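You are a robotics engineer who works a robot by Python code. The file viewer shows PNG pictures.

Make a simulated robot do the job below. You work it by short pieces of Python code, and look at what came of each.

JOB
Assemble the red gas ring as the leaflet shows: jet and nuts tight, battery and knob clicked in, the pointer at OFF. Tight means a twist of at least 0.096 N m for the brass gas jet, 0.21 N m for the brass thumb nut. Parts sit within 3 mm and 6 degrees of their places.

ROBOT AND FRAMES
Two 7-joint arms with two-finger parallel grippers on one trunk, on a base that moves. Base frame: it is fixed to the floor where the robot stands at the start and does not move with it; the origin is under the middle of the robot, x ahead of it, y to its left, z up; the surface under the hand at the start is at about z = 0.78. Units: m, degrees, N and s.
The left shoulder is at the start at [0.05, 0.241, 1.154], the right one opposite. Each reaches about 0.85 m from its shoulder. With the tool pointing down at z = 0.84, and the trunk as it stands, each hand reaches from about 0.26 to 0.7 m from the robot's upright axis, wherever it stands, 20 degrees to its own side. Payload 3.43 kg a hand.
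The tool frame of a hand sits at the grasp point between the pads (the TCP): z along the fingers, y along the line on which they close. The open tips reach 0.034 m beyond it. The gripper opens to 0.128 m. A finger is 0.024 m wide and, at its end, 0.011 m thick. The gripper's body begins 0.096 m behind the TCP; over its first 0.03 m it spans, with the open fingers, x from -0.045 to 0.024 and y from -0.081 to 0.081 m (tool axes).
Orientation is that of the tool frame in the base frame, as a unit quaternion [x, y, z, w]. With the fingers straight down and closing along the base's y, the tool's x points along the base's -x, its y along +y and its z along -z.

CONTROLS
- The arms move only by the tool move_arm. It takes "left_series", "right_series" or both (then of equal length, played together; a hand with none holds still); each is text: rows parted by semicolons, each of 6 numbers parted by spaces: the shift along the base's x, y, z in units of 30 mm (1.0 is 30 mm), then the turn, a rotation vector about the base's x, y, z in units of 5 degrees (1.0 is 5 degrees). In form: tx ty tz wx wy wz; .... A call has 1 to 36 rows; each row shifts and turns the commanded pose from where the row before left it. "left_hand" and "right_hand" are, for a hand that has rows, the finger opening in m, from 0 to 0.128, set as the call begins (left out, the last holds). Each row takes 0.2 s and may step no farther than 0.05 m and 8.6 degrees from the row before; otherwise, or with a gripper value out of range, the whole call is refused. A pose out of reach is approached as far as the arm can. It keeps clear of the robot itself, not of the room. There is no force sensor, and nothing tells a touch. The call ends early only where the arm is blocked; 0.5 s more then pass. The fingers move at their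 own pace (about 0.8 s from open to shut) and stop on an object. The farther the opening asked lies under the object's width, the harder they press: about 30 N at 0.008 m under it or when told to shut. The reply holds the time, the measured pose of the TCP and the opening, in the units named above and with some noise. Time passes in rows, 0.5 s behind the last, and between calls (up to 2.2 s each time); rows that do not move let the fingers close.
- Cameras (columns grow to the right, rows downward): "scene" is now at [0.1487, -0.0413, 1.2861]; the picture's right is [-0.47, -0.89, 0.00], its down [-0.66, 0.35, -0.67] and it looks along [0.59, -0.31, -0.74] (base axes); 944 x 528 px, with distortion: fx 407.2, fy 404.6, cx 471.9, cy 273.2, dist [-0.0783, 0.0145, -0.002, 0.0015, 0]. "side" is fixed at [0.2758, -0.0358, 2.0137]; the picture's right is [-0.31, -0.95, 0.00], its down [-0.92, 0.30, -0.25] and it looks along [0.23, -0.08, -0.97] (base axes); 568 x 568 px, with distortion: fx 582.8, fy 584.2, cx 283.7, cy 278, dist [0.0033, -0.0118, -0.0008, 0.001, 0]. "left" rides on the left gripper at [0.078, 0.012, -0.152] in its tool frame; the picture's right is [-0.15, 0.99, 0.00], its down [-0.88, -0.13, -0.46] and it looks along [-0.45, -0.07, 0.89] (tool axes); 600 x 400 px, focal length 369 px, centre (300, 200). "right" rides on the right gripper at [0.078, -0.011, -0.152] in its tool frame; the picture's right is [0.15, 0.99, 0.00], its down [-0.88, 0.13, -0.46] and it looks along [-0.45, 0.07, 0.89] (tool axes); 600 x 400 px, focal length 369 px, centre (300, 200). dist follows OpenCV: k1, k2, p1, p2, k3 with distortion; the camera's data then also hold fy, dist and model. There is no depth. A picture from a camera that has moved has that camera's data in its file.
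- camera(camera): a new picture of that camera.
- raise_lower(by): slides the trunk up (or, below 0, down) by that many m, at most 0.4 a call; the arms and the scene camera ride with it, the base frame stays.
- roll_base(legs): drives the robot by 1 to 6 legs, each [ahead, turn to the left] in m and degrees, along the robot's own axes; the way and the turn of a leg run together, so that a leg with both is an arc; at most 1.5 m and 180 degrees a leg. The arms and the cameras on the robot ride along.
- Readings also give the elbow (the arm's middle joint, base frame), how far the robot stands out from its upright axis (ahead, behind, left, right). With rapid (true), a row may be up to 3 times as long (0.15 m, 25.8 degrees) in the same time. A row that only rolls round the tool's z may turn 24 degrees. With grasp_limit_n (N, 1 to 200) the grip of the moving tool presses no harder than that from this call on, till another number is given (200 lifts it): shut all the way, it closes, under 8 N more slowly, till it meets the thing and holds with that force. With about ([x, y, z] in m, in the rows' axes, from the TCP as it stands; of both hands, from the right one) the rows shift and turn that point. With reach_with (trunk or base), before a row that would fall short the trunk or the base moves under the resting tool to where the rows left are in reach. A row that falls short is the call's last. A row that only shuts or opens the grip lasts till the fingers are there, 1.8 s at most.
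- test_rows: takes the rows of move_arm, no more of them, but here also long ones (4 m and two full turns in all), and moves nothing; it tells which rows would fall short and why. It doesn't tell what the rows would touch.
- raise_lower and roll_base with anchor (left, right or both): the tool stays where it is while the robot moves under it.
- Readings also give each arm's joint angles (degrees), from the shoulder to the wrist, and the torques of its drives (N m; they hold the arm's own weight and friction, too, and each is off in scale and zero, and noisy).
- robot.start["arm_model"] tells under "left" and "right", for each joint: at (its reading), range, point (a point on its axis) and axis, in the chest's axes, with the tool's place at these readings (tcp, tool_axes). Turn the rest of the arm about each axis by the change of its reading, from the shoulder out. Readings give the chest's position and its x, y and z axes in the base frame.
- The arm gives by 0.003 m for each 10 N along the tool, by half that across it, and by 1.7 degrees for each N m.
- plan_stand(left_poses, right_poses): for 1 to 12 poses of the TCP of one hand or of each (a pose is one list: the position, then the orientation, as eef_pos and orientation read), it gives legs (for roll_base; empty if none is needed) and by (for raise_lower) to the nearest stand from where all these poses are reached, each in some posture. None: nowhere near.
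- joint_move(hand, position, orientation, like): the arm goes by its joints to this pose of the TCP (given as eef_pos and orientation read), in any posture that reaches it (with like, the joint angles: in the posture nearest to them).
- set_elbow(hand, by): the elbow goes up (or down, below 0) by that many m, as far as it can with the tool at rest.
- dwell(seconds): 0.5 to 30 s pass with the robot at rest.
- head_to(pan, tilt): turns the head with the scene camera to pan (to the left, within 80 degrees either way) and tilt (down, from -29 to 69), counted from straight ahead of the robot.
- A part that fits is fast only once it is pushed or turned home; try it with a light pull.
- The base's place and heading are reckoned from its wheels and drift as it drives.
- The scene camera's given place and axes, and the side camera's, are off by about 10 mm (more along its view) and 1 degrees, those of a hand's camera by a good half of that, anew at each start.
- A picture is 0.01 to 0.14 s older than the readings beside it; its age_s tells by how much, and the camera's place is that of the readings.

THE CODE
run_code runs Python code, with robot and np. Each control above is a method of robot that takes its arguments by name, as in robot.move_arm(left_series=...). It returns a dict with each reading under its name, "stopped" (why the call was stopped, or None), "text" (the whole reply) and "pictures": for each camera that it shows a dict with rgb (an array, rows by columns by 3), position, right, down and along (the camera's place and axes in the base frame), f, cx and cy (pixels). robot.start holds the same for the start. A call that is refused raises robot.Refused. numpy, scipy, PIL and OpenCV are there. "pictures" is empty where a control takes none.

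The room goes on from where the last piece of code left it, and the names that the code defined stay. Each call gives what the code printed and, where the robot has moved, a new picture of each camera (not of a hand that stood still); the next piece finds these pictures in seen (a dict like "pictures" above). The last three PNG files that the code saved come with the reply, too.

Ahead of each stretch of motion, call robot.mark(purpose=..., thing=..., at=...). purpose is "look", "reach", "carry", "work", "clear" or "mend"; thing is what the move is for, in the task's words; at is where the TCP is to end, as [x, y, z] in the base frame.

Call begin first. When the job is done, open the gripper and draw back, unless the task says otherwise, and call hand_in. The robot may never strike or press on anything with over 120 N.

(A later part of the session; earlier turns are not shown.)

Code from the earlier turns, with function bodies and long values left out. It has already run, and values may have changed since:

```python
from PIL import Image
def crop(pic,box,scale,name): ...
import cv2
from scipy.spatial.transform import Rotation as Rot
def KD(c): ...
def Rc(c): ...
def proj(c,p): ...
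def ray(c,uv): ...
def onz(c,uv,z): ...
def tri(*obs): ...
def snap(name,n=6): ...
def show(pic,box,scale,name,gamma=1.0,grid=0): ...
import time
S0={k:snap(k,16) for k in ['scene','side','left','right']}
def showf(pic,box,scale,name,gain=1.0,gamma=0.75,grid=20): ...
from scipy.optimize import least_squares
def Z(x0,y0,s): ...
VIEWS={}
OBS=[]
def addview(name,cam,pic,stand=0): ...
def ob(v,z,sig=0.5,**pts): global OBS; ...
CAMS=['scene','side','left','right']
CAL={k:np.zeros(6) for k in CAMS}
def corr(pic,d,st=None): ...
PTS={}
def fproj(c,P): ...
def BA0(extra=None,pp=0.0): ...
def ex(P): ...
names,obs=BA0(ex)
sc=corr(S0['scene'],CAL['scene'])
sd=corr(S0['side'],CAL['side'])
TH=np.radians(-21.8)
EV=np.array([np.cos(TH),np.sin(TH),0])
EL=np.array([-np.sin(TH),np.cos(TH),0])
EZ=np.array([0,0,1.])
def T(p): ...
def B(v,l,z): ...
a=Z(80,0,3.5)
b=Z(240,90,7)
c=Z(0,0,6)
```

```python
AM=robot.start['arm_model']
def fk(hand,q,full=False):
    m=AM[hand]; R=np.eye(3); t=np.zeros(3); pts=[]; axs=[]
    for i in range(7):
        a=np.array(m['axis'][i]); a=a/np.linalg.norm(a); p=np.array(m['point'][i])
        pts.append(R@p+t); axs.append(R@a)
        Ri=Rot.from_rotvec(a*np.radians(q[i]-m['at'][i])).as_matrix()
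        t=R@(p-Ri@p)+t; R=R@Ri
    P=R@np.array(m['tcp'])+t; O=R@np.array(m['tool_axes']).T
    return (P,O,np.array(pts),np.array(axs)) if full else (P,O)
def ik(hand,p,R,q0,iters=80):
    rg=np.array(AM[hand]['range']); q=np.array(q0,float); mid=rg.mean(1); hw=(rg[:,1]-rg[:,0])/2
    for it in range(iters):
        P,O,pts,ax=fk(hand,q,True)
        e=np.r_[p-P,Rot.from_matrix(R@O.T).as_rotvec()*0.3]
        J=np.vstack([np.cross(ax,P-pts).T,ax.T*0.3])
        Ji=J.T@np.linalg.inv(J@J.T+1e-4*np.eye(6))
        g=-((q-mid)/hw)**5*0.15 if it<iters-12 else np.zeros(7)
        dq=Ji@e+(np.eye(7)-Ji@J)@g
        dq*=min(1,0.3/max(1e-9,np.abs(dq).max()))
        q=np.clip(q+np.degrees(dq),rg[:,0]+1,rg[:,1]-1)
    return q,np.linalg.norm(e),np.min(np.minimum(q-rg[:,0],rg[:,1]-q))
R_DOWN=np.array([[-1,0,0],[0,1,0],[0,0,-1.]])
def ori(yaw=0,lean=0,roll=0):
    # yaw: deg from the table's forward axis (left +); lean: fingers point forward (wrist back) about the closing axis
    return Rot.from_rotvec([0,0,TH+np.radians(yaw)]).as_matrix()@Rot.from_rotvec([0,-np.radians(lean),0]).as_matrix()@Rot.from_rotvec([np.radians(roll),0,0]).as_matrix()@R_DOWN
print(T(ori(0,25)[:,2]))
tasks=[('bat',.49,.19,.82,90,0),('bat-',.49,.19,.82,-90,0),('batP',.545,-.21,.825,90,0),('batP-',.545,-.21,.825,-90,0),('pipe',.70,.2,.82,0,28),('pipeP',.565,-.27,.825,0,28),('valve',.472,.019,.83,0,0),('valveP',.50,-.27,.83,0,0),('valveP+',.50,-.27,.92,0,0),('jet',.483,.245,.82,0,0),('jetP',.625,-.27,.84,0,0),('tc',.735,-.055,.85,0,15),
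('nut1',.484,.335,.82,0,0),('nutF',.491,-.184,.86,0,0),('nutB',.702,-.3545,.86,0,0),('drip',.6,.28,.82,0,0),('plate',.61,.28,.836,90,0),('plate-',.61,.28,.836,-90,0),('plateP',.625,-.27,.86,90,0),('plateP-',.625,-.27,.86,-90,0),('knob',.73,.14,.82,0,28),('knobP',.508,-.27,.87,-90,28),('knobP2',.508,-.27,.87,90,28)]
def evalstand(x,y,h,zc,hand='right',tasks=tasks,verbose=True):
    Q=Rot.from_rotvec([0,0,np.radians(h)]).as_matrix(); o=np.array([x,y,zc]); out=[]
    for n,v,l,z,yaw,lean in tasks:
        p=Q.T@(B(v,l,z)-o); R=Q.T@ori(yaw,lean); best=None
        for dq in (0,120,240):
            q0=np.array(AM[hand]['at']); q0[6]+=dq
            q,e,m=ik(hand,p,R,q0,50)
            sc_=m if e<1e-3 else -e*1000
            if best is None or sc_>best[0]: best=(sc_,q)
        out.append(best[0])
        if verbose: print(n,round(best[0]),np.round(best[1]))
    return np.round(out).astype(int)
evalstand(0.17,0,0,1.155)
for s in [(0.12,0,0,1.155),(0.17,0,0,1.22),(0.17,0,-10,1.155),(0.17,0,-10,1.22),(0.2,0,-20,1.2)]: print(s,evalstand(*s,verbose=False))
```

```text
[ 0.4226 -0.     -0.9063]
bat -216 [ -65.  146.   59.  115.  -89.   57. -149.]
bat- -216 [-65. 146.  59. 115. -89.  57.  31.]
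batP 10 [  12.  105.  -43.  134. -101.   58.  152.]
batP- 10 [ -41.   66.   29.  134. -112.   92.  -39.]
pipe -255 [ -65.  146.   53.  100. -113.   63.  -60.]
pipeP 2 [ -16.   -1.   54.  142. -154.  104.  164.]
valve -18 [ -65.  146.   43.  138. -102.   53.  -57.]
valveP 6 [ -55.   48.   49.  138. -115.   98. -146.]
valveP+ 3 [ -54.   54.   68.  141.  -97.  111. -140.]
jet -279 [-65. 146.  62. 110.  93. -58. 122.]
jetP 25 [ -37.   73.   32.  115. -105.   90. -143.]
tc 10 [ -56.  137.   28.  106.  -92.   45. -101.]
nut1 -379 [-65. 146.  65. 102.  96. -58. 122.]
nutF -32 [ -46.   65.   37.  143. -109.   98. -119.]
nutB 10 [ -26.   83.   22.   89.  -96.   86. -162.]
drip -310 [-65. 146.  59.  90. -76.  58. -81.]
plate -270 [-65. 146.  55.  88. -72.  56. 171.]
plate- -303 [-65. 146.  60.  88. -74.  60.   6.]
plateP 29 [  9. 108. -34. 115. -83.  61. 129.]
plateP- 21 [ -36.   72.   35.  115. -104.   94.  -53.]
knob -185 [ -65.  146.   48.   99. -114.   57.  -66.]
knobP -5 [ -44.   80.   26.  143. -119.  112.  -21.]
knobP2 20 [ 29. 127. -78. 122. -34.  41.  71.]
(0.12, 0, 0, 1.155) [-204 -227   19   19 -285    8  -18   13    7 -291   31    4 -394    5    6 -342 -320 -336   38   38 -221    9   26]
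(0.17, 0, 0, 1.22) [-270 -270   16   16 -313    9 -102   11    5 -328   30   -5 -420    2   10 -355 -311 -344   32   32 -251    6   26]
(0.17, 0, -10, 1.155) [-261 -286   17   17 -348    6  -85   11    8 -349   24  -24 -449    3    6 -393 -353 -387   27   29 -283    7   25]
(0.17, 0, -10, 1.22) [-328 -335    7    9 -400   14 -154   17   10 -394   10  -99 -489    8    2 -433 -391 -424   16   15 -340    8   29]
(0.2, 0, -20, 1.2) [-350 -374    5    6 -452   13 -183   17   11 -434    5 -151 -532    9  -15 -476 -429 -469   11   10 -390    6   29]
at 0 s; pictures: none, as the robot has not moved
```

```python
rng=np.random.default_rng(0)
SEEDS={'right':[[60,30,40,90,-110,80,0],[100,10,90,80,-107,95,0],[60,0,60,90,-130,80,0],[10,70,20,110,-90,85,0]],'left':[[60,30,-40,90,-70,80,0],[108,9,-90,83,-72,95,0],[60,0,-60,90,-50,80,0],[10,70,-20,110,-90,85,0]]}
def bestik(hand,p,R,it=40):
    best=None
    for s in SEEDS[hand]:
        q0=np.array(s,float); O=fk(hand,q0)[1]
        bq=None
        for a in range(-150,151,30):
            q0[6]=a; e=np.linalg.norm(Rot.from_matrix(R@fk(hand,q0)[1].T).as_rotvec())
            if bq is None or e<bq[0]: bq=(e,a)
        q0[6]=bq[1]
        q,e,m=ik(hand,p,R,q0,it)
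        rg=np.array(AM[hand]['range']); m=np.min(np.minimum(q-rg[:,0],rg[:,1]-q)[:6])
        sc_=m if e<1e-3 else -e*1000
        if best is None or sc_>best[0]: best=(sc_,q)
    return best
def evalstand(x,y,h,zc,hand='right',tasks=tasks,verbose=True):
    Q=Rot.from_rotvec([0,0,np.radians(h)]).as_matrix(); o=np.array([x,y,zc]); out=[]
    for n,v,l,z,yaw,lean in tasks:
        p=Q.T@(B(v,l,z)-o); R=Q.T@ori(yaw,lean); best=bestik(hand,p,R)
        out.append(best[0])
        if verbose: print(n,round(best[0]),np.round(best[1]),'elbow',T(Q@fk(hand,best[1],True)[2][3]+o))
    return np.round(out).astype(int)
t0=time.time()
evalstand(0.15,0,0,1.155); print(time.time()-t0)
for s in [(0.12,0,0,1.155),(0.15,0,0,1.22),(0.15,0,8,1.155),(0.15,0,-10,1.155)]: print(s,evalstand(*s,verbose=False))
```

```text
bat -55 [  37.    2.  -51.  103. -145.  114.  171.] elbow [ 0.4585 -0.0734  0.9161]
bat- 27 [  75.   15.  -92.  102. -106.   88.   19.] elbow [ 0.5707 -0.099   1.0737]
batP 14 [ -29.   65.   20.  130. -113.   96.  141.] elbow [ 0.3409 -0.4294  1.037 ]
batP- 14 [ -32.   69.   21.  130. -112.   92.  -38.] elbow [ 0.3461 -0.4353  1.0556]
pipe 34 [  78.   15.  -96.   82. -129.   81.  -84.] elbow [ 0.5733 -0.0944  1.0873]
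pipeP 4 [ -13.    1.   51.  140. -157.  104.  165.] elbow [ 0.2305 -0.188   0.8501]
valve 10 [  63.   47.  -83.  134. -112.   93.  -73.] elbow [ 0.5426 -0.273   1.0561]
valveP 9 [ -51.   53.   46.  135. -114.   98. -143.] elbow [ 0.2505 -0.4345  1.0337]
valveP+ 5 [ -51.   58.   64.  138.  -97.  110. -138.] elbow [ 0.2763 -0.444   1.0557]
jet 28 [  76.    5.  -92.   91. -104.   87.  -72.] elbow [ 0.5575 -0.0454  1.0779]
jetP 29 [ -31.   78.   24.  111. -102.   86. -142.] elbow [ 0.3766 -0.4378  1.0988]
tc 30 [  63.   56.  -69.  101. -118.   85. -115.] elbow [ 0.5253 -0.3163  1.0766]
nut1 11 [  76.  -12.  -91.   65. -103.   86.  -81.] elbow [0.5126 0.0369 1.0822]
nutF -8 [ -40.   69.   31.  143. -108.   97. -117.] elbow [ 0.3377 -0.4411  1.0678]
nutB 32 [  12.   86.  -18.   85.  -93.   83. -162.] elbow [ 0.4125 -0.4273  1.1317]
drip 22 [  76.   -1.  -87.   60. -103.   86.  -97.] elbow [ 0.5453 -0.0144  1.0826]
plate 21 [  72.   -2.  -75.   59. -114.   93.  170.] elbow [ 0.5379 -0.0117  1.0631]
plate- 22 [  78.   -1.  -86.   59. -102.   87.   -8.] elbow [ 0.5469 -0.0133  1.0913]
plateP 24 [ -29.   77.   26.  112. -102.   91.  128.] elbow [ 0.3751 -0.4371  1.0925]
plateP- 24 [ -30.   77.   27.  112. -101.   91.  -52.] elbow [ 0.3754 -0.4375  1.0951]
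knob 32 [  75.   25.  -92.   88. -132.   80.  -90.] elbow [ 0.5763 -0.1532  1.0788]
knobP 4 [ -30.   86.   12.  140. -115.  108.  -19.] elbow [ 0.3974 -0.4341  1.129 ]
knobP2 16 [-48.  43.  60. 121. -87.  99. 107.] elbow [ 0.2188 -0.4151  1.004 ]
5.3138251304626465
(0.12, 0, 0, 1.155) [-28  27  19  19  35   8  16  13   7  27  35  32   8   5  27  18  17  17  33  33  34   9  18]
(0.15, 0, 0, 1.22) [ 3 29 19 19 29 12 16 15  7 27 37 37  9  5 38 20 19 20 35 36 27  9 21]
(0.15, 0, 8, 1.155) [-84  27   9   9  30   3   3   7   2  28  19  30  22 -39  21  29  10  28  14  15  29 -13  12]
(0.15, 0, -10, 1.155) [-16  26  20  20  23   8  18  14  11  16  26  33 -52   7  25   4   3   3  23  23  33  11  24]
at 0 s; pictures: none, as the robot has not moved
```

```python
tk=[t for t in tasks if t[0] in ('valveP+','nut1','nutF','drip','plate-','plateP-','knob','tc','pipe')]+[('nutF+',.491,-.184,.91,0,0),('prong',.48,-.055,.88,90,0)]
print([t[0] for t in tk])
for s in [(0.06,0,0,1.155),(0.09,0,0,1.155),(0.09,0,5,1.155),(0.06,0,5,1.155),(0.09,0,0,1.2),(0.11,0,0,1.2),(0.11,0,3,1.2)]: print(s,evalstand(*s,tasks=tk,verbose=False))
for n,uv,z in [('cab top corner',(0,262),0.85),('cab',(135,372),0.1),('cab',(75,520),0.05)]: print(n,T(onz(sc,uv,z)))
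print(T(onz(sd,(27,257),0.0)),T(onz(sd,(0,235),0.8)))
```

```text
['pipe', 'valveP+', 'tc', 'nut1', 'nutF', 'drip', 'plate-', 'plateP-', 'knob', 'nutF+', 'prong']
(0.06, 0, 0, 1.155) [ 27  13  35 -35  16 -21 -25  24  37  15  -9]
(0.09, 0, 0, 1.155) [ 31  10  33   5  11  10   9  27  36   9 -21]
(0.09, 0, 5, 1.155) [ 36   6  32  14   7  22  21  27  34   6 -28]
(0.06, 0, 5, 1.155) [ 36   8  34   9  13  13  10  30  36  11 -14]
(0.09, 0, 0, 1.2) [29 15 38  3 13  5  2 31 33 10  5]
(0.11, 0, 0, 1.2) [32 12 37  6 10 13 13 34 31  7 -3]
(0.11, 0, 3, 1.2) [32 11 36 11  8 19 19 37 30  5 -4]
cab top corner [0.6188 0.7211 0.85  ]
cab [0.8552 1.0621 0.1   ]
cab [0.4191 1.0842 0.05  ]
[0.8154 1.0169 0.    ] [0.6454 0.7049 0.8   ]
at 0 s; pictures: none, as the robot has not moved
```

```python
LOG=[]; ST={}
def note_(r):
    LOG.append(r)
    for k,v in r.items():
        if k not in('pictures','text'): ST[k]=v
    if r.get('stopped'): print('STOPPED:',r['stopped'])
    return r
def meas(h): return np.array(ST[h+'_eef_pos']),Rot.from_quat(ST[h+'_orientation']).as_matrix()
note_(robot.start)
robot.mark(purpose='reach',thing='top plate',at=[0.54,0.01,1.085])
r=note_(robot.roll_base(legs=[[0.10,3]])); print(r['text'])
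r=note_(robot.raise_lower(by=0.04)); print(r['text'])
for h in ('left','right'):
    c=robot.camera(camera=h)['pictures'][h]; p,R=meas(h)
    print(h,R.T@(c['position']-p),Rc(c)@R)
```

```text
time: 1.4
left_eef_pos: [0.5374, 0.0126, 1.0464]
left_orientation: [-0.025, 1.0, 0.0, 0.001]
left_finger_gap: 0.1281
left_joint angles: [108.1, 9.2, -90.0, 83.4, -72.6, 94.9, -105.1]
left_joint torques: [20.25, 1.95, 5.85, -2.05, -0.11, 0.17, -0.18]
left_elbow: [0.4265, 0.2908, 1.2474]
right_eef_pos: [0.4636, -0.3512, 1.0478]
right_orientation: [-0.025, 1.0, 0.0, 0.0]
right_finger_gap: 0.128
right_joint angles: [-10.3, 111.2, 24.2, 117.9, -65.5, 91.3, -145.3]
right_joint torques: [7.41, 7.78, 6.29, -2.51, 0.07, 0.07, 0.05]
right_elbow: [0.2147, -0.5187, 1.2685]
trunk travel left (down, up): [-0.325, 0.076]
robot x, y, heading: [0.0951, 0.0002, 2.9]
stands out: [0.486, 0.28, 0.326, 0.599]
chest position: [0.0973, 0.0028, 1.1536]
chest axes: [[0.9987, 0.0504, -0.0005], [-0.0504, 0.9987, 0.0], [0.0005, 0.0, 1.0]]
head pan, tilt: [-27.7, 48.0]
time: 2.6
left_eef_pos: [0.5388, 0.0136, 1.0855]
left_orientation: [-0.025, 1.0, 0.0, 0.001]
left_finger_gap: 0.1281
left_joint angles: [108.3, 9.2, -90.0, 83.2, -72.4, 95.0, -105.2]
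left_joint torques: [20.81, 1.69, 6.03, -2.2, -0.07, 0.22, -0.19]
left_elbow: [0.4245, 0.2931, 1.2889]
right_eef_pos: [0.4624, -0.3523, 1.0868]
right_orientation: [-0.025, 1.0, 0.0, 0.0]
right_finger_gap: 0.128
right_joint angles: [-10.1, 111.4, 24.2, 117.8, -65.3, 91.3, -145.4]
right_joint torques: [7.89, 8.38, 6.09, -2.71, 0.1, 0.17, 0.03]
right_elbow: [0.2137, -0.5167, 1.3078]
trunk travel left (down, up): [-0.365, 0.036]
robot x, y, heading: [0.0956, 0.0002, 2.9]
stands out: [0.485, 0.28, 0.325, 0.599]
chest position: [0.0976, 0.0029, 1.1915]
chest axes: [[0.9987, 0.0505, -0.0002], [-0.0505, 0.9987, 0.0001], [0.0002, 0.0, 1.0]]
head pan, tilt: [-27.7, 48.0]
left [ 0.0773  0.0113 -0.153 ] [[-0.1445  0.9895  0.0005]
 [-0.8817 -0.1286 -0.4539]
 [-0.4491 -0.0661  0.891 ]]
right [ 0.0754 -0.0109 -0.1518] [[ 0.1451  0.9894 -0.0005]
 [-0.8801  0.1288 -0.4569]
 [-0.452   0.0668  0.8895]]
at 3 s; pictures: scene, right, left, side
```

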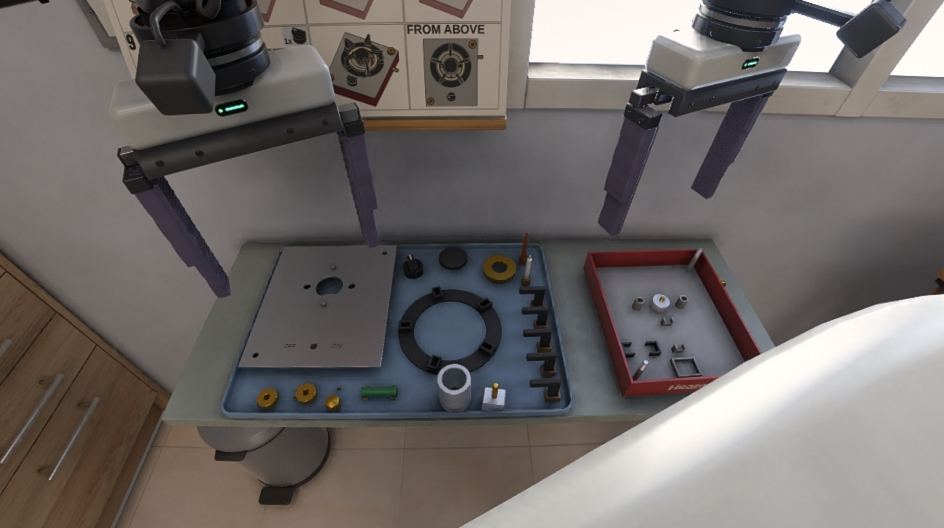

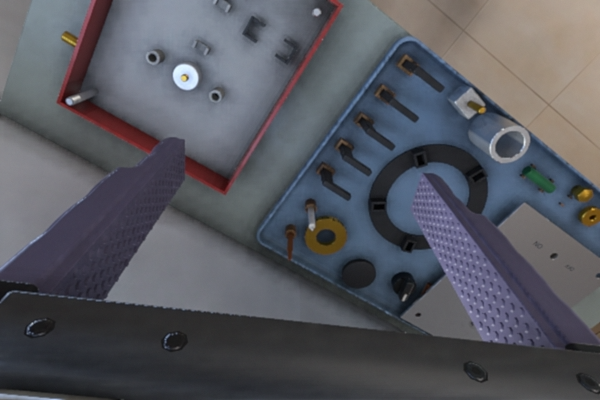

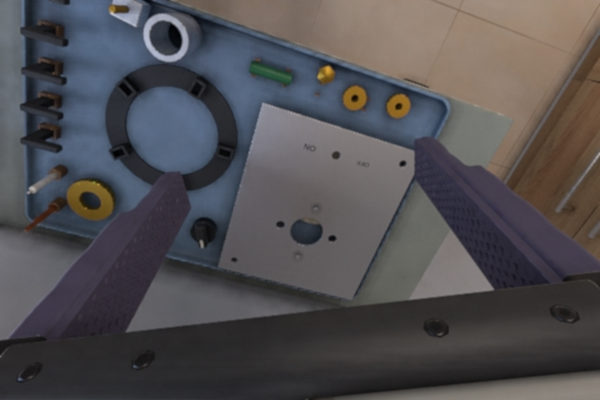

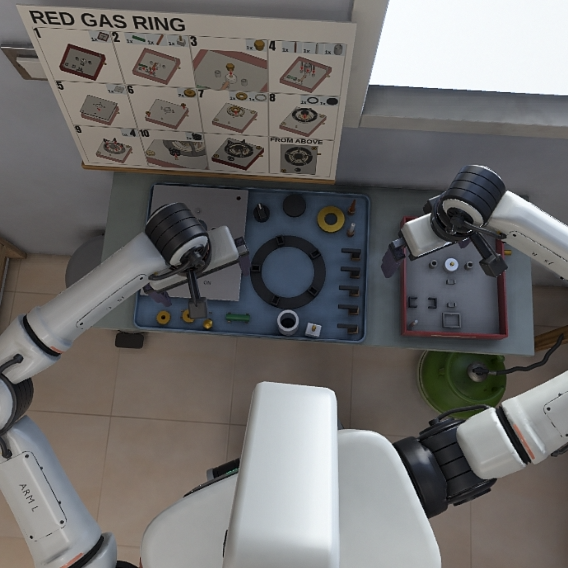

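```python
S1={k:snap(k,10) for k in ['scene','side','left','right']}
for k in S1: addview(k+'1',k,S1[k],stand=1)
# nominal mounts (camera axes in tool axes)
def mount(sgn):
    pos=np.array([0.0775,0.0115*sgn,-0.152]); al=-pos/np.linalg.norm(pos)
    return pos,al
for h,S in (('left',S0),('right',S0)):
    c=S[h]; print(h,'start',Rc(c)@np.array(AM[h]['tool_axes']).T, np.array(AM[h]['tool_axes'])@(c['position']-np.array([0.0002,-0.0006,1.155])-np.array(AM[h]['tcp'])))
def vc(v):
    V=VIEWS[v]; return corr(V['pic'],CAL[V['cam']],STAND.get(V['stand']) if V['cam']!='side' else STAND.get(0))
STAND={0:np.zeros(3),1:np.zeros(3)}
def sheet(pic,uvs,name,half=10,scale=10,gain=1.2,gamma=0.75,cols=7):
    a=pic['f32']; tiles=[]
    for n,uv in uvs.items():
        if not(3<uv[0]<a.shape[1]-3 and 3<uv[1]<a.shape[0]-3): continue
        S=2*half*scale
        M=np.array([[1/scale,0,uv[0]-(S/2)/scale],[0,1/scale,uv[1]-(S/2)/scale]])
        t=cv2.warpAffine(a.astype(np.float32),M,(S,S),flags=cv2.INTER_CUBIC|cv2.WARP_INVERSE_MAP)
        t=(np.clip(t*gain/255,0,1)**gamma*255).astype(np.uint8).copy()
        cv2.drawMarker(t,(S//2,S//2),(255,0,0),cv2.MARKER_CROSS,9,1); cv2.putText(t,n,(2,12),0,0.45,(255,255,0),1); t[-1]=0;t[:,-1]=0
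        tiles.append(t)
    while len(tiles)%cols: tiles.append(tiles[0]*0)
    Image.fromarray(np.vstack([np.hstack(tiles[i:i+cols]) for i in range(0,len(tiles),cols)])).save(name)
def blob(pic,uv,r,dark=True,search=3):
    g=pic['f32'].mean(2).astype(np.float32); g=g if not dark else -g
    s=r/1.414; L=cv2.GaussianBlur(g,(0,0),s)-cv2.GaussianBlur(g,(0,0),s*1.6)
    x,y=int(round(uv[0])),int(round(uv[1])); w=L[y-search:y+search+1,x-search:x+search+1]
    j,i=np.unravel_index(w.argmax(),w.shape); x+=i-search; y+=j-search
    n=L[y-1:y+2,x-1:x+2]; gx=np.array([n[1,2]-n[1,0],n[2,1]-n[0,1]])/2
    H=np.array([[n[1,2]+n[1,0]-2*n[1,1],(n[2,2]+n[0,0]-n[0,2]-n[2,0])/4],[0,n[2,1]+n[0,1]-2*n[1,1]]]);H[1,0]=H[0,1]
    return np.array([x,y])-np.linalg.solve(H,gx)
RAD={'pBR':(.004,1),'pFL':(.004,1),'pSp':(.005,1),'pL':(.005,1),'pR':(.005,1),'nut1':(.004,1),'nut2':(.004,1),'s1':(.004,1),'s2':(.004,1),'s3':(.004,1),'s4':(.004,1),'s5':(.004,1),'sockL':(.0035,1),'sockR':(.0035,1),'postF':(.0035,0),'postB':(.0035,0),'vtop':(.003,0),'ign':(.003,0)}
def auto(v,only=None,search=4):
    c=vc(v); out={}
    for n,(r,d) in RAD.items():
        if only and n not in only: continue
        uv=proj(c,PTS[n]); H,W=c['rgb'].shape[:2]
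        if not(8<uv[0]<W-8 and 8<uv[1]<H-8): continue
        out[n]=blob(c,uv,max(1.2,r*c['f']/np.linalg.norm(PTS[n]-c['position'])),d,search)
    return out
AU={v:auto(v) for v in ['scene1','left1','right1']}
for v,f in zip(AU,'abc'): sheet(VIEWS[v]['pic'],AU[v],f+'.png'); print(v,{n:np.round(u-proj(vc(v),PTS[n]),1).tolist() for n,u in AU[v].items()})
```

```text
left start [[-0.1469  0.9891  0.0013]
 [-0.8808 -0.1302 -0.4552]
 [-0.45   -0.068   0.8904]] [ 0.0774  0.0127 -0.1517]
right start [[ 0.1464  0.9892 -0.0005]
 [-0.8806  0.1301 -0.4556]
 [-0.4506  0.0671  0.8902]] [ 0.0772 -0.0119 -0.1497]
scene1 {'pBR': [0.6, 0.5], 'pFL': [0.6, 0.5], 'pSp': [0.5, 0.7], 'pL': [0.6, 0.6], 'pR': [0.8, 0.7], 'nut1': [0.4, 0.5], 'nut2': [0.7, 0.7], 's1': [0.0, -0.8], 's2': [2.1, -0.8], 's3': [-1.8, -0.8], 's4': [1.5, -1.5], 's5': [-2.1, 0.2], 'sockL': [1.3, 1.0], 'sockR': [1.5, 1.5], 'postF': [1.4, 1.4], 'postB': [0.1, 3.8], 'vtop': [0.8, 0.7], 'ign': [1.3, 1.5]}
left1 {'pBR': [-0.3, -0.1], 'pFL': [0.0, -0.3], 'pSp': [-0.1, -0.2], 'pL': [0.0, -0.1], 'pR': [-0.0, -0.3], 'nut1': [0.0, 0.3], 'nut2': [-0.2, -0.2], 's1': [-7.1, 2.8], 's2': [-3.6, 1.4], 's3': [-3.8, -3.0], 's4': [-2.0, 2.7], 's5': [-3.1, -0.8], 'vtop': [0.1, 3.4], 'ign': [-1.7, -1.4]}
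right1 {'pBR': [0.1, 1.0], 'pSp': [0.6, 1.1], 'pL': [-1.3, -0.6], 'pR': [0.6, 3.3], 'nut2': [0.5, 1.0], 's1': [-0.3, 2.9], 's2': [3.7, 1.0], 's3': [1.0, 4.0], 's4': [4.8, -1.1], 's5': [3.4, 2.1], 'sockL': [0.6, -0.5], 'sockR': [0.3, -1.7], 'postF': [1.5, -0.9], 'postB': [-1.6, -1.5], 'vtop': [2.9, 0.4], 'ign': [-0.1, 0.0]}
at 3 s; pictures: a.png, b.png, c.png
```

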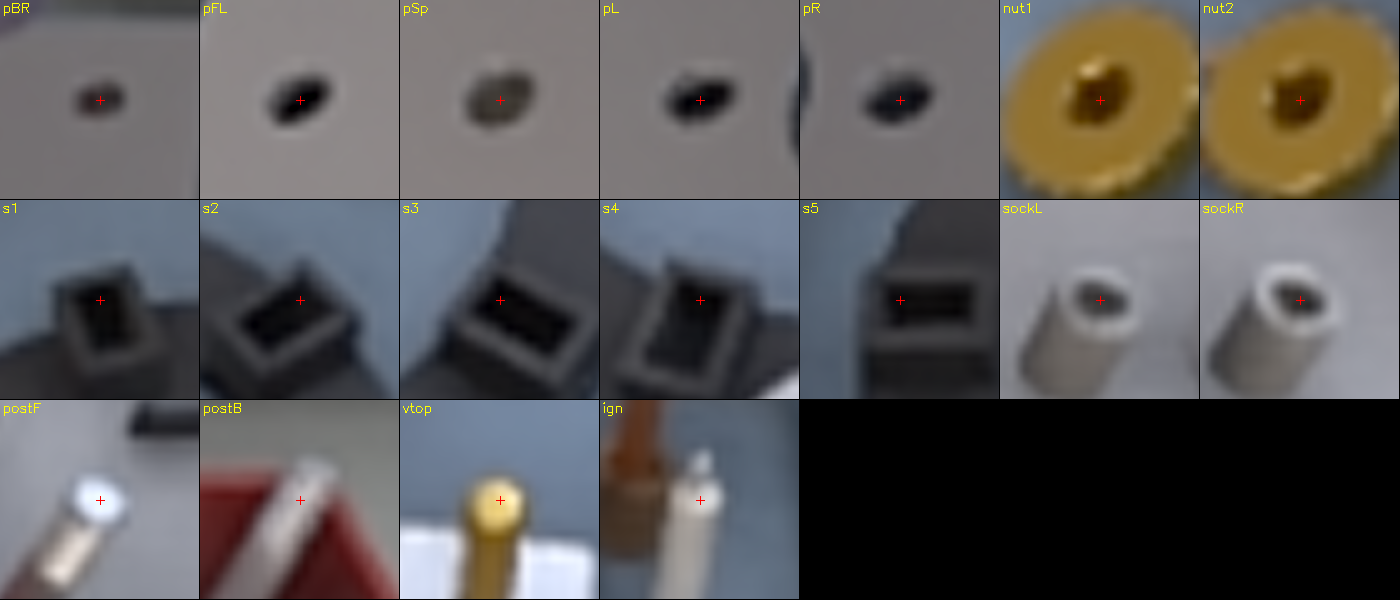

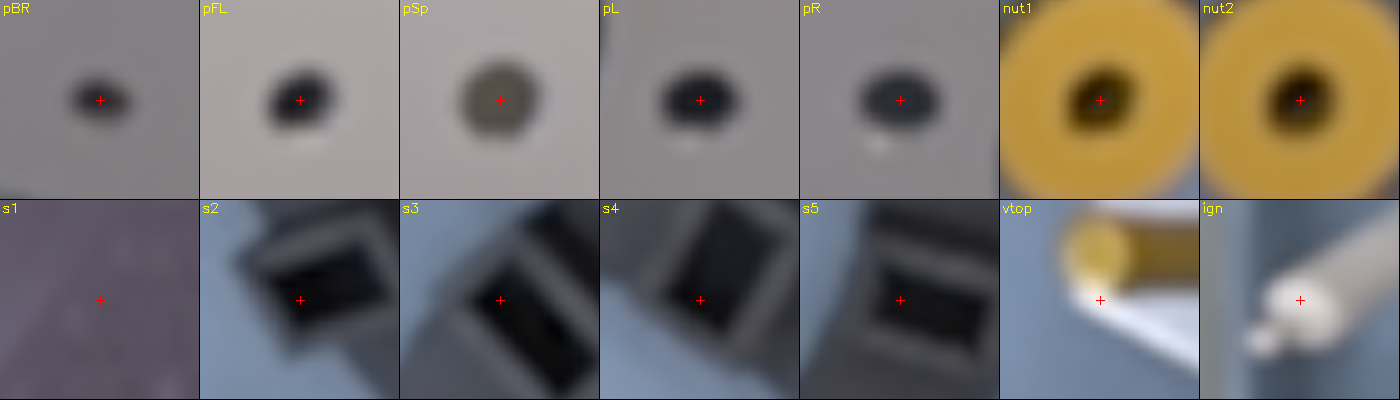

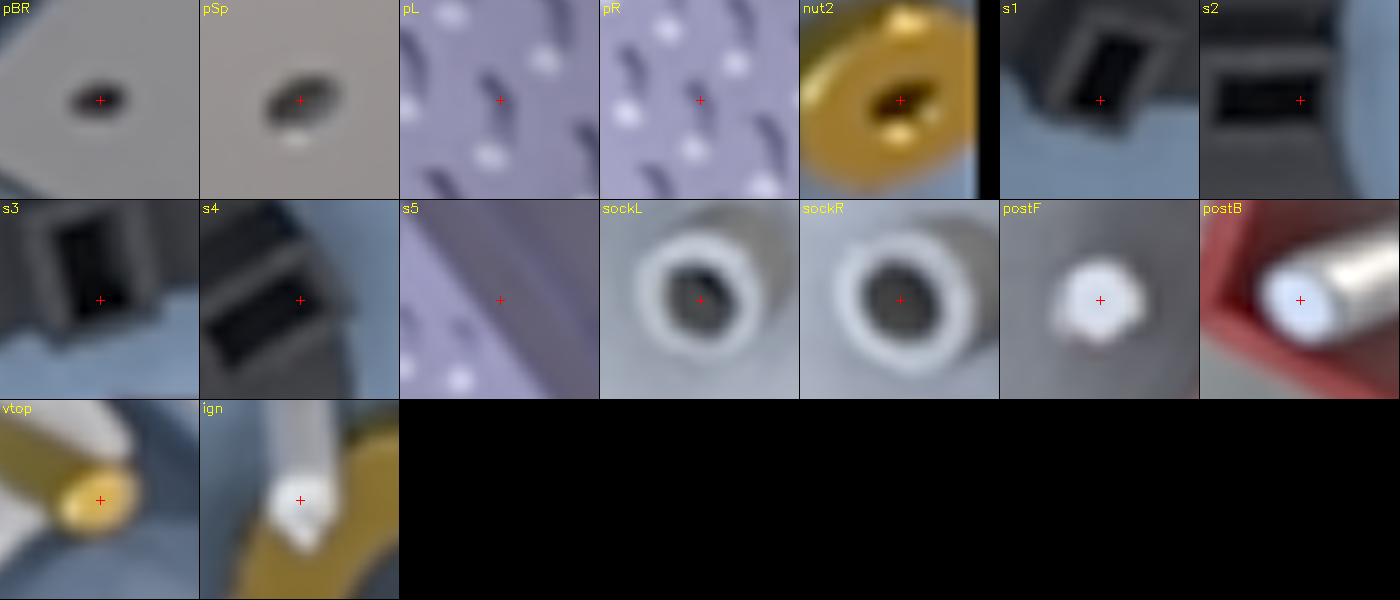

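```python
def acc(v,au,good,fix={},sig=0.4,scale=10,half=10):
    d={n:au[n] for n in good}
    for n,(X,Y) in fix.items(): d[n]=au[n]+(np.array([X%200,Y%200])-100)/scale
    ob(v,None,sig,**d)
acc('scene1',AU['scene1'],['pBR','pFL','pSp','pL','pR','nut1','nut2','sockL','sockR','postF','vtop','ign'],dict(s1=(103,317),s2=(286,316),s3=(522,320),s4=(686,327),s5=(928,303),postB=(313,474)))
acc('left1',AU['left1'],['pBR','pFL','pSp','pL','pR','nut1','nut2'],dict(s2=(325,284),s3=(530,333),s4=(727,268),s5=(932,315),vtop=(1095,254),ign=(1293,307)))
acc('right1',AU['right1'],['pBR','pSp','nut2','sockL','sockR','postF'],dict(s1=(1106,72),s2=(1267,98),s3=(89,270),s4=(266,319),postB=(1296,303),vtop=(101,500),ign=(302,510)))
from scipy.sparse import lil_matrix
VD={}
SIGC={'scene':[.007,.007,.012]+[np.radians(.7)]*3,'side':[.007,.007,.012]+[np.radians(.7)]*3,'left':[.004,.004,.006]+[np.radians(.4)]*3,'right':[.004,.004,.006]+[np.radians(.4)]*3}
SIGV=np.array([.0005]*3+[np.radians(.08)]*3)
def vc(v):
    V=VIEWS[v]; return corr(V['pic'],CAL[V['cam']]+VD.get(v,0),STAND[0] if (V['stand']==0 or V['cam']=='side') else None)
def cc(pic,cam): return corr(pic,CAL[cam],STAND[0] if cam=='side' else None)
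EXTRA=[ex]
def BA(verbose=True,thr=0.9):
    names=sorted({o[1] for o in OBS if sum(q[1]==o[1] for q in OBS)>1})
    obs=[o for o in OBS if o[1] in names]; vs=[v for v in VIEWS if any(o[0]==v for o in obs)]
    X0=np.array([PTS[n] if n in PTS else tri(*[(vc(o[0]),o[2]) for o in obs if o[1]==n])[0] for n in names])
    pv={v:([names.index(o[1]) for o in obs if o[0]==v],np.array([o[2] for o in obs if o[0]==v]),np.array([o[3] for o in obs if o[0]==v])[:,None]) for v in vs}
    nv=len(vs); oX=27+6*nv
    def res(x):
        cal={k:x[6*i:6*i+6] for i,k in enumerate(CAMS)}; st=x[24:27]; X=x[oX:].reshape(-1,3); r=[]
        for i,v in enumerate(vs):
            V=VIEWS[v]; d=x[27+6*i:33+6*i]
            c=corr(V['pic'],cal[V['cam']]+d,st if (V['stand']==0 or V['cam']=='side') else None)
            r.append(((fproj(c,X[pv[v][0]])-pv[v][1])/pv[v][2]).ravel()); r.append(d/SIGV)
        for k in CAMS: r.append(cal[k]/SIGC[k])
        r.append(st/[.003,.003,.005])
        for e in EXTRA: r.append(e(dict(zip(names,X))))
        return np.concatenate(r)
    x0=np.r_[np.concatenate([CAL[k] for k in CAMS]),STAND[0],np.concatenate([VD.get(v,np.zeros(6)) for v in vs]),X0.ravel()]
    s=least_squares(res,x0,loss='soft_l1',f_scale=1.5,x_scale=0.01,max_nfev=25)
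    for i,k in enumerate(CAMS): CAL[k]=s.x[6*i:6*i+6]
    STAND[0]=s.x[24:27]
    for i,v in enumerate(vs): VD[v]=s.x[27+6*i:33+6*i]
    PTS.update(dict(zip(names,s.x[oX:].reshape(-1,3))))
    sd_=np.sqrt(np.diag(np.linalg.inv(s.jac.T@s.jac)))
    if verbose:
        print('cost',round(s.cost,1),len(s.fun),'stand',STAND[0])
        for i,k in enumerate(CAMS): print(k,np.round(CAL[k][:3]*1000,1),np.round(np.degrees(CAL[k][3:]),2),'+-',np.round(sd_[6*i:6*i+3]*1000,1),np.round(np.degrees(sd_[6*i+3:6*i+6]),2))
        for o in obs:
            e=fproj(vc(o[0]),PTS[o[1]][None])[0]-o[2]
            if np.abs(e).max()>thr: print('  big',o[0],o[1],np.round(e,1))
    global PSD; PSD=dict(zip(names,sd_[oX:].reshape(-1,3)))
BA()
def pp(*ns):
    for n in (ns or sorted(PTS)): print(n,np.round(T(PTS[n])*1000,1),np.round(PSD.get(n,np.zeros(3))*1000,1))
pp()
```

```text
cost 32.6 325 stand [-0.0008  0.0013 -0.002 ]
scene [-5.1  8.9 -8.1] [-0.03 -0.45  0.6 ] +- [3.1 3.4 4.1] [0.21 0.25 0.24]
side [-0.7 -1.2  7.3] [-0.15 -0.16 -0.97] +- [5.3 5.7 7.8] [0.29 0.28 0.27]
left [-0.2  0.8 -1.2] [ 0.32 -0.68  0.1 ] +- [3.2 3.  4.1] [0.24 0.29 0.25]
right [-2.4  0.1 -1.7] [ 0.33 -0.1  -0.05] +- [3.7 3.  4.1] [0.23 0.26 0.25]
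  big scene0 s4 [-0.9  0.7]
  big side0 bFL [ 0.1 -1.8]
bBL [ 722.2 -164.8  825.7] [4.2 4.6 5.8]
bBR [ 722.3 -376.1  826.2] [4.3 6.2 5.9]
bFL [ 470.3 -164.2  825.5] [3.5 3.9 5.8]
bFR [ 470.8 -374.   825.9] [4.  5.3 5.8]
boss [ 624.8 -269.9  804.9] [3.9 5.  6.2]
burn [719.7 -10.5 796.5] [4.5 4.1 6.6]
cBL [779.4 385.2 803.2] [6.1 4.5 7. ]
cFL [530.1 390.8 799.6] [4.5 4.6 6.7]
cFR [525.6 179.7 801.6] [4.2 3.6 6.9]
cap [748.7  71.5 794.1] [4.8 4.  6.6]
ign [691.2 -54.5 844.9] [3.9 3.9 5.7]
knobtip [740.3 146.1 804.5] [5.  3.9 6.8]
nut1 [484.7 337.9 794.4] [3.9 4.2 6.4]
nut2 [490.7 283.8 794.8] [3.8 4.  6.3]
pBR [757.1 195.5 801.9] [4.8 3.9 6.3]
pFL [549.4 369.9 801.4] [4.3 4.4 6.5]
pL [682.  320.6 801.3] [5.  4.1 6.6]
pR [680.5 244.1 801.3] [4.7 3.8 6.5]
pSp [563.  284.8 800.9] [4.1 3.9 6.3]
postB [ 702.5 -355.5  845.8] [4.1 5.8 5.7]
postF [ 490.5 -183.8  846.2] [3.5 3.9 5.6]
s1 [666.5  99.7 798.2] [4.1 3.7 6. ]
s2 [638.7  21.7 798.1] [3.8 3.7 6. ]
s3 [556.6  23.9 798.1] [3.5 3.5 6. ]
s4 [533.  103.3 798.3] [3.6 3.5 6. ]
s5 [601.5 149.5 797.6] [3.9 3.6 6.1]
sockL [ 624.5 -231.4  809.8] [3.7 4.7 6. ]
sockR [ 624.4 -307.9  810.1] [3.8 5.2 6.1]
stud [ 624.7 -269.5  812.5] [3.9 5.  6.1]
tube [482.3  74.4 839.7] [3.5 3.4 6.1]
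vtop [471.2  21.  839.1] [3.4 3.3 5.6]
at 3 s; pictures: none, as the robot has not moved
```

```python
from scipy.spatial.transform import Slerp
MNT={'left':(np.array([0.0775,0.012,-0.152]),np.array([[-0.1465,0.9892,0],[-0.8807,-0.1304,-0.4555],[-0.4506,-0.0667,0.8902]])),
     'right':(np.array([0.0775,-0.0115,-0.152]),np.array([[0.1465,0.9892,0],[-0.8807,0.1304,-0.4555],[-0.4506,0.0667,0.8902]]))}
def toolpose(h,pic):
    pos,Rm=MNT[h]; u,s,vt=np.linalg.svd(Rm); Rm=u@vt
    R=Rc(pic).T@Rm
    return pic['position']-R@pos,R
def now(h): return toolpose(h,robot.camera(camera=h)['pictures'][h])
CMD={h:now(h) for h in('left','right')}
def ypr(R):
    M=Rot.from_rotvec([0,0,-TH]).as_matrix()@R@R_DOWN.T
    a=Rot.from_matrix(M).as_euler('ZYX',degrees=True); return np.array([a[0],-a[1],a[2]])
def gen(p0,R0,wps):
    # wps: (p,R,step m/row[,deg/row]) or ('wait',n)
    P=[];p,R=p0,R0
    for w in wps:
        if isinstance(w[0],str): P+=[(p,R)]*w[1]; continue
        p1=np.array(w[0],float); R1=R if w[1] is None else w[1]; st=w[2] if len(w)>2 else 0.04; da=w[3] if len(w)>3 else 8.0
        rv=Rot.from_matrix(R1@R.T).as_rotvec()
        n=max(1,int(np.ceil(max(np.linalg.norm(p1-p)/st,np.degrees(np.linalg.norm(rv))/da)-1e-6)))
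        P+=[(p+(p1-p)*(i/n),Rot.from_rotvec(rv*i/n).as_matrix()@R) for i in range(1,n+1)]
        p,R=p1,R1
    return P
def rows(p0,R0,P):
    out=[];p,R=p0,R0
    for p1,R1 in P:
        out.append(' '.join('%.4f'%x for x in np.r_[(p1-p)/0.03,np.degrees(Rot.from_matrix(R1@R.T).as_rotvec())/5])); p,R=p1,R1
    return ';'.join(out)
OFF=[]
def status(h):
    p,R=now(h); pm,Rm=meas(h); OFF.append((h,R.T@(pm-p)))
    print(h,'TCP',np.round(T(p)*1000,1),'ypr',np.round(ypr(R),1),'err',np.round(T(p-CMD[h][0])*1000,1),np.round(T(np.degrees(Rot.from_matrix(R@CMD[h][1].T).as_rotvec())),2),'read-cam',np.round(T(pm-p)*1000,1),'gap',ST[h+'_finger_gap'],'\n   q',ST[h+'_joint angles'],'tau',ST[h+'_joint torques'],'t',ST['time'])
def go(right=None,left=None,rg=None,lg=None,test=False,quiet=False,**kw):
    Ps={h:gen(*CMD[h],w) for h,w in(('right',right),('left',left)) if w is not None}
    n=max(len(P) for P in Ps.values())
    for h in Ps: Ps[h]+=[Ps[h][-1]]*(n-len(Ps[h]))
    if test:
        print(n,'rows',robot.test_rows(**{h+'_series':rows(*CMD[h],Ps[h][:36]) for h in Ps})['text']); return
    for i in range(0,n,36):
        a={h+'_series':rows(*CMD[h],Ps[h][i:i+36]) for h in Ps}
        if rg is not None and i==0: a['right_hand']=rg
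        if lg is not None and i==0: a['left_hand']=lg
        r=note_(robot.move_arm(**a,**kw))
        for h in Ps: CMD[h]=Ps[h][i:i+36][-1]
        if r.get('stopped'):
            print(r['text'])
            for h in Ps: CMD[h]=now(h)
            break
    if not quiet:
        for h in Ps: status(h)
    return r
w=[(B(.60,.345,.905),ori(0,25),.035)]
go(left=w,test=True)
robot.mark(purpose='reach',thing='top plate',at=w[0][0].tolist())
r=go(left=w,lg=0.11); print(r['text'])
robot.mark(purpose='look',thing='leaflet',at=w[0][0].tolist())
r=note_(robot.head_to(pan=-6,tilt=14)); print(r['head pan, tilt'])
```

```text
8 rows every row is in reach
left TCP [599.6 346.4 904. ] ypr [-0.3 24.9 -0. ] err [-0.4  1.4 -1. ] [-0.02  0.12 -0.29] read-cam [-0.5 -0.8  0.8] gap 0.1102 
   q [89.0, 24.6, -102.0, 85.1, -106.6, 58.1, -137.9] tau [22.77, 1.49, 6.35, -0.69, -0.48, -0.08, -0.13] t 4.7
time: 4.7
left_eef_pos: [0.6846, 0.0984, 0.9048]
left_orientation: [0.187, 0.959, -0.042, 0.211]
left_finger_gap: 0.1102
left_joint angles: [89.0, 24.6, -102.0, 85.1, -106.6, 58.1, -137.9]
left_joint torques: [22.77, 1.49, 6.35, -0.69, -0.48, -0.08, -0.13]
left_elbow: [0.42, 0.375, 1.1825]
right_eef_pos: [0.4622, -0.3523, 1.0873]
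right_orientation: [-0.025, 1.0, 0.0, 0.0]
right_finger_gap: 0.128
right_joint angles: [-10.1, 111.4, 24.2, 117.8, -65.3, 91.3, -145.4]
right_joint torques: [6.74, 8.8, 5.92, -2.29, 0.03, 0.09, 0.05]
right_elbow: [0.2137, -0.5167, 1.3078]
left joints allow a turn about the tool's z of: [30.0, -350.0]
trunk travel left (down, up): [-0.365, 0.036]
robot x, y, heading: [0.0956, 0.0002, 2.9]
stands out: [0.641, 0.28, 0.419, 0.599]
chest position: [0.0973, 0.0029, 1.1915]
chest axes: [[0.9987, 0.0505, 0.0001], [-0.0505, 0.9987, 0.0], [-0.0001, 0.0, 1.0]]
head pan, tilt: [-27.7, 48.0]
[-6.0, 14.0]
at 6 s; pictures: scene, left, side
```

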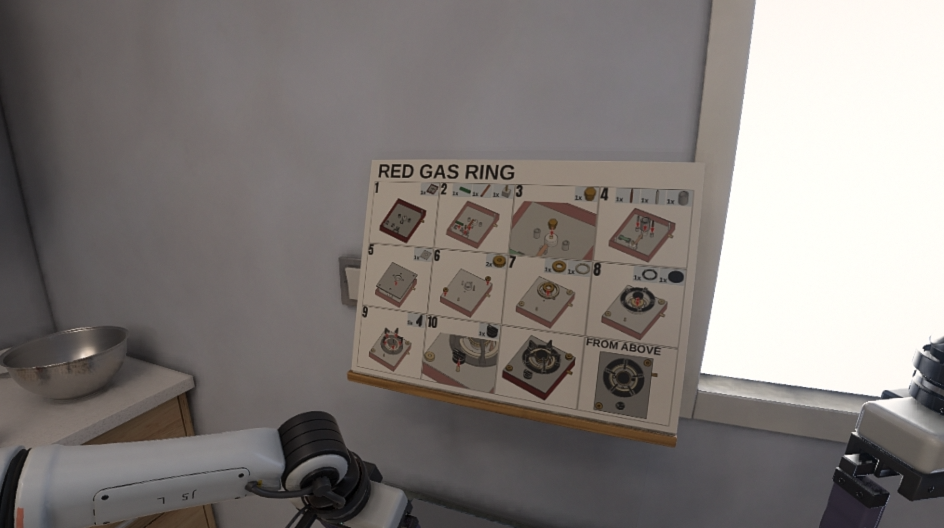

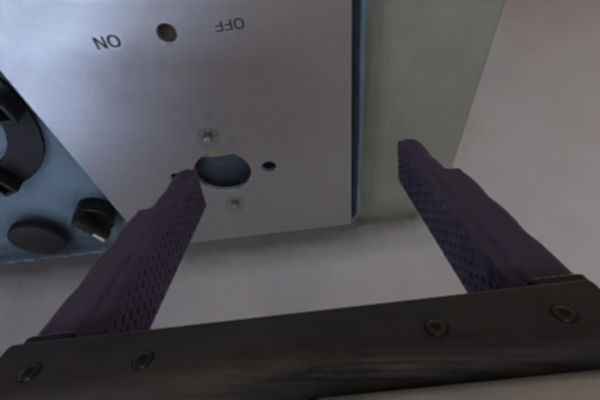

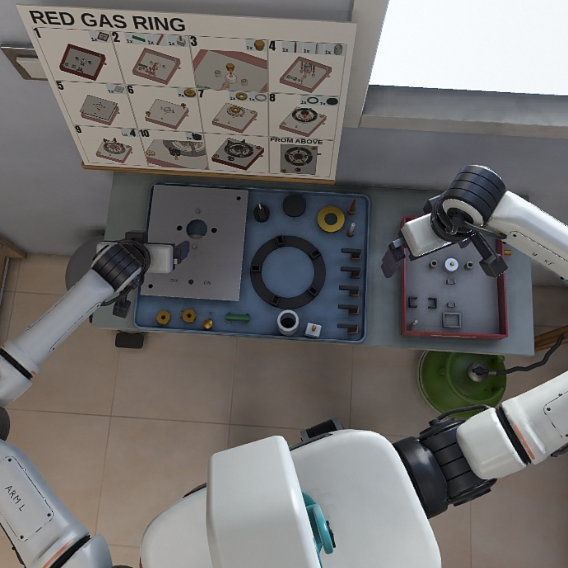

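```python
LF=snap('scene',16); L2=snap('left',12); SD2=snap('side',10)
showf(LF,(360,175,530,320),8,'a.png',1.5,0.9,0)
showf(LF,(510,175,700,345),8,'b.png',1.5,0.9,0)
showf(LF,(350,300,690,430),5,'c.png',1.5,0.9,0)
```

```text
at 6 s; pictures: a.png, b.png, c.png
```

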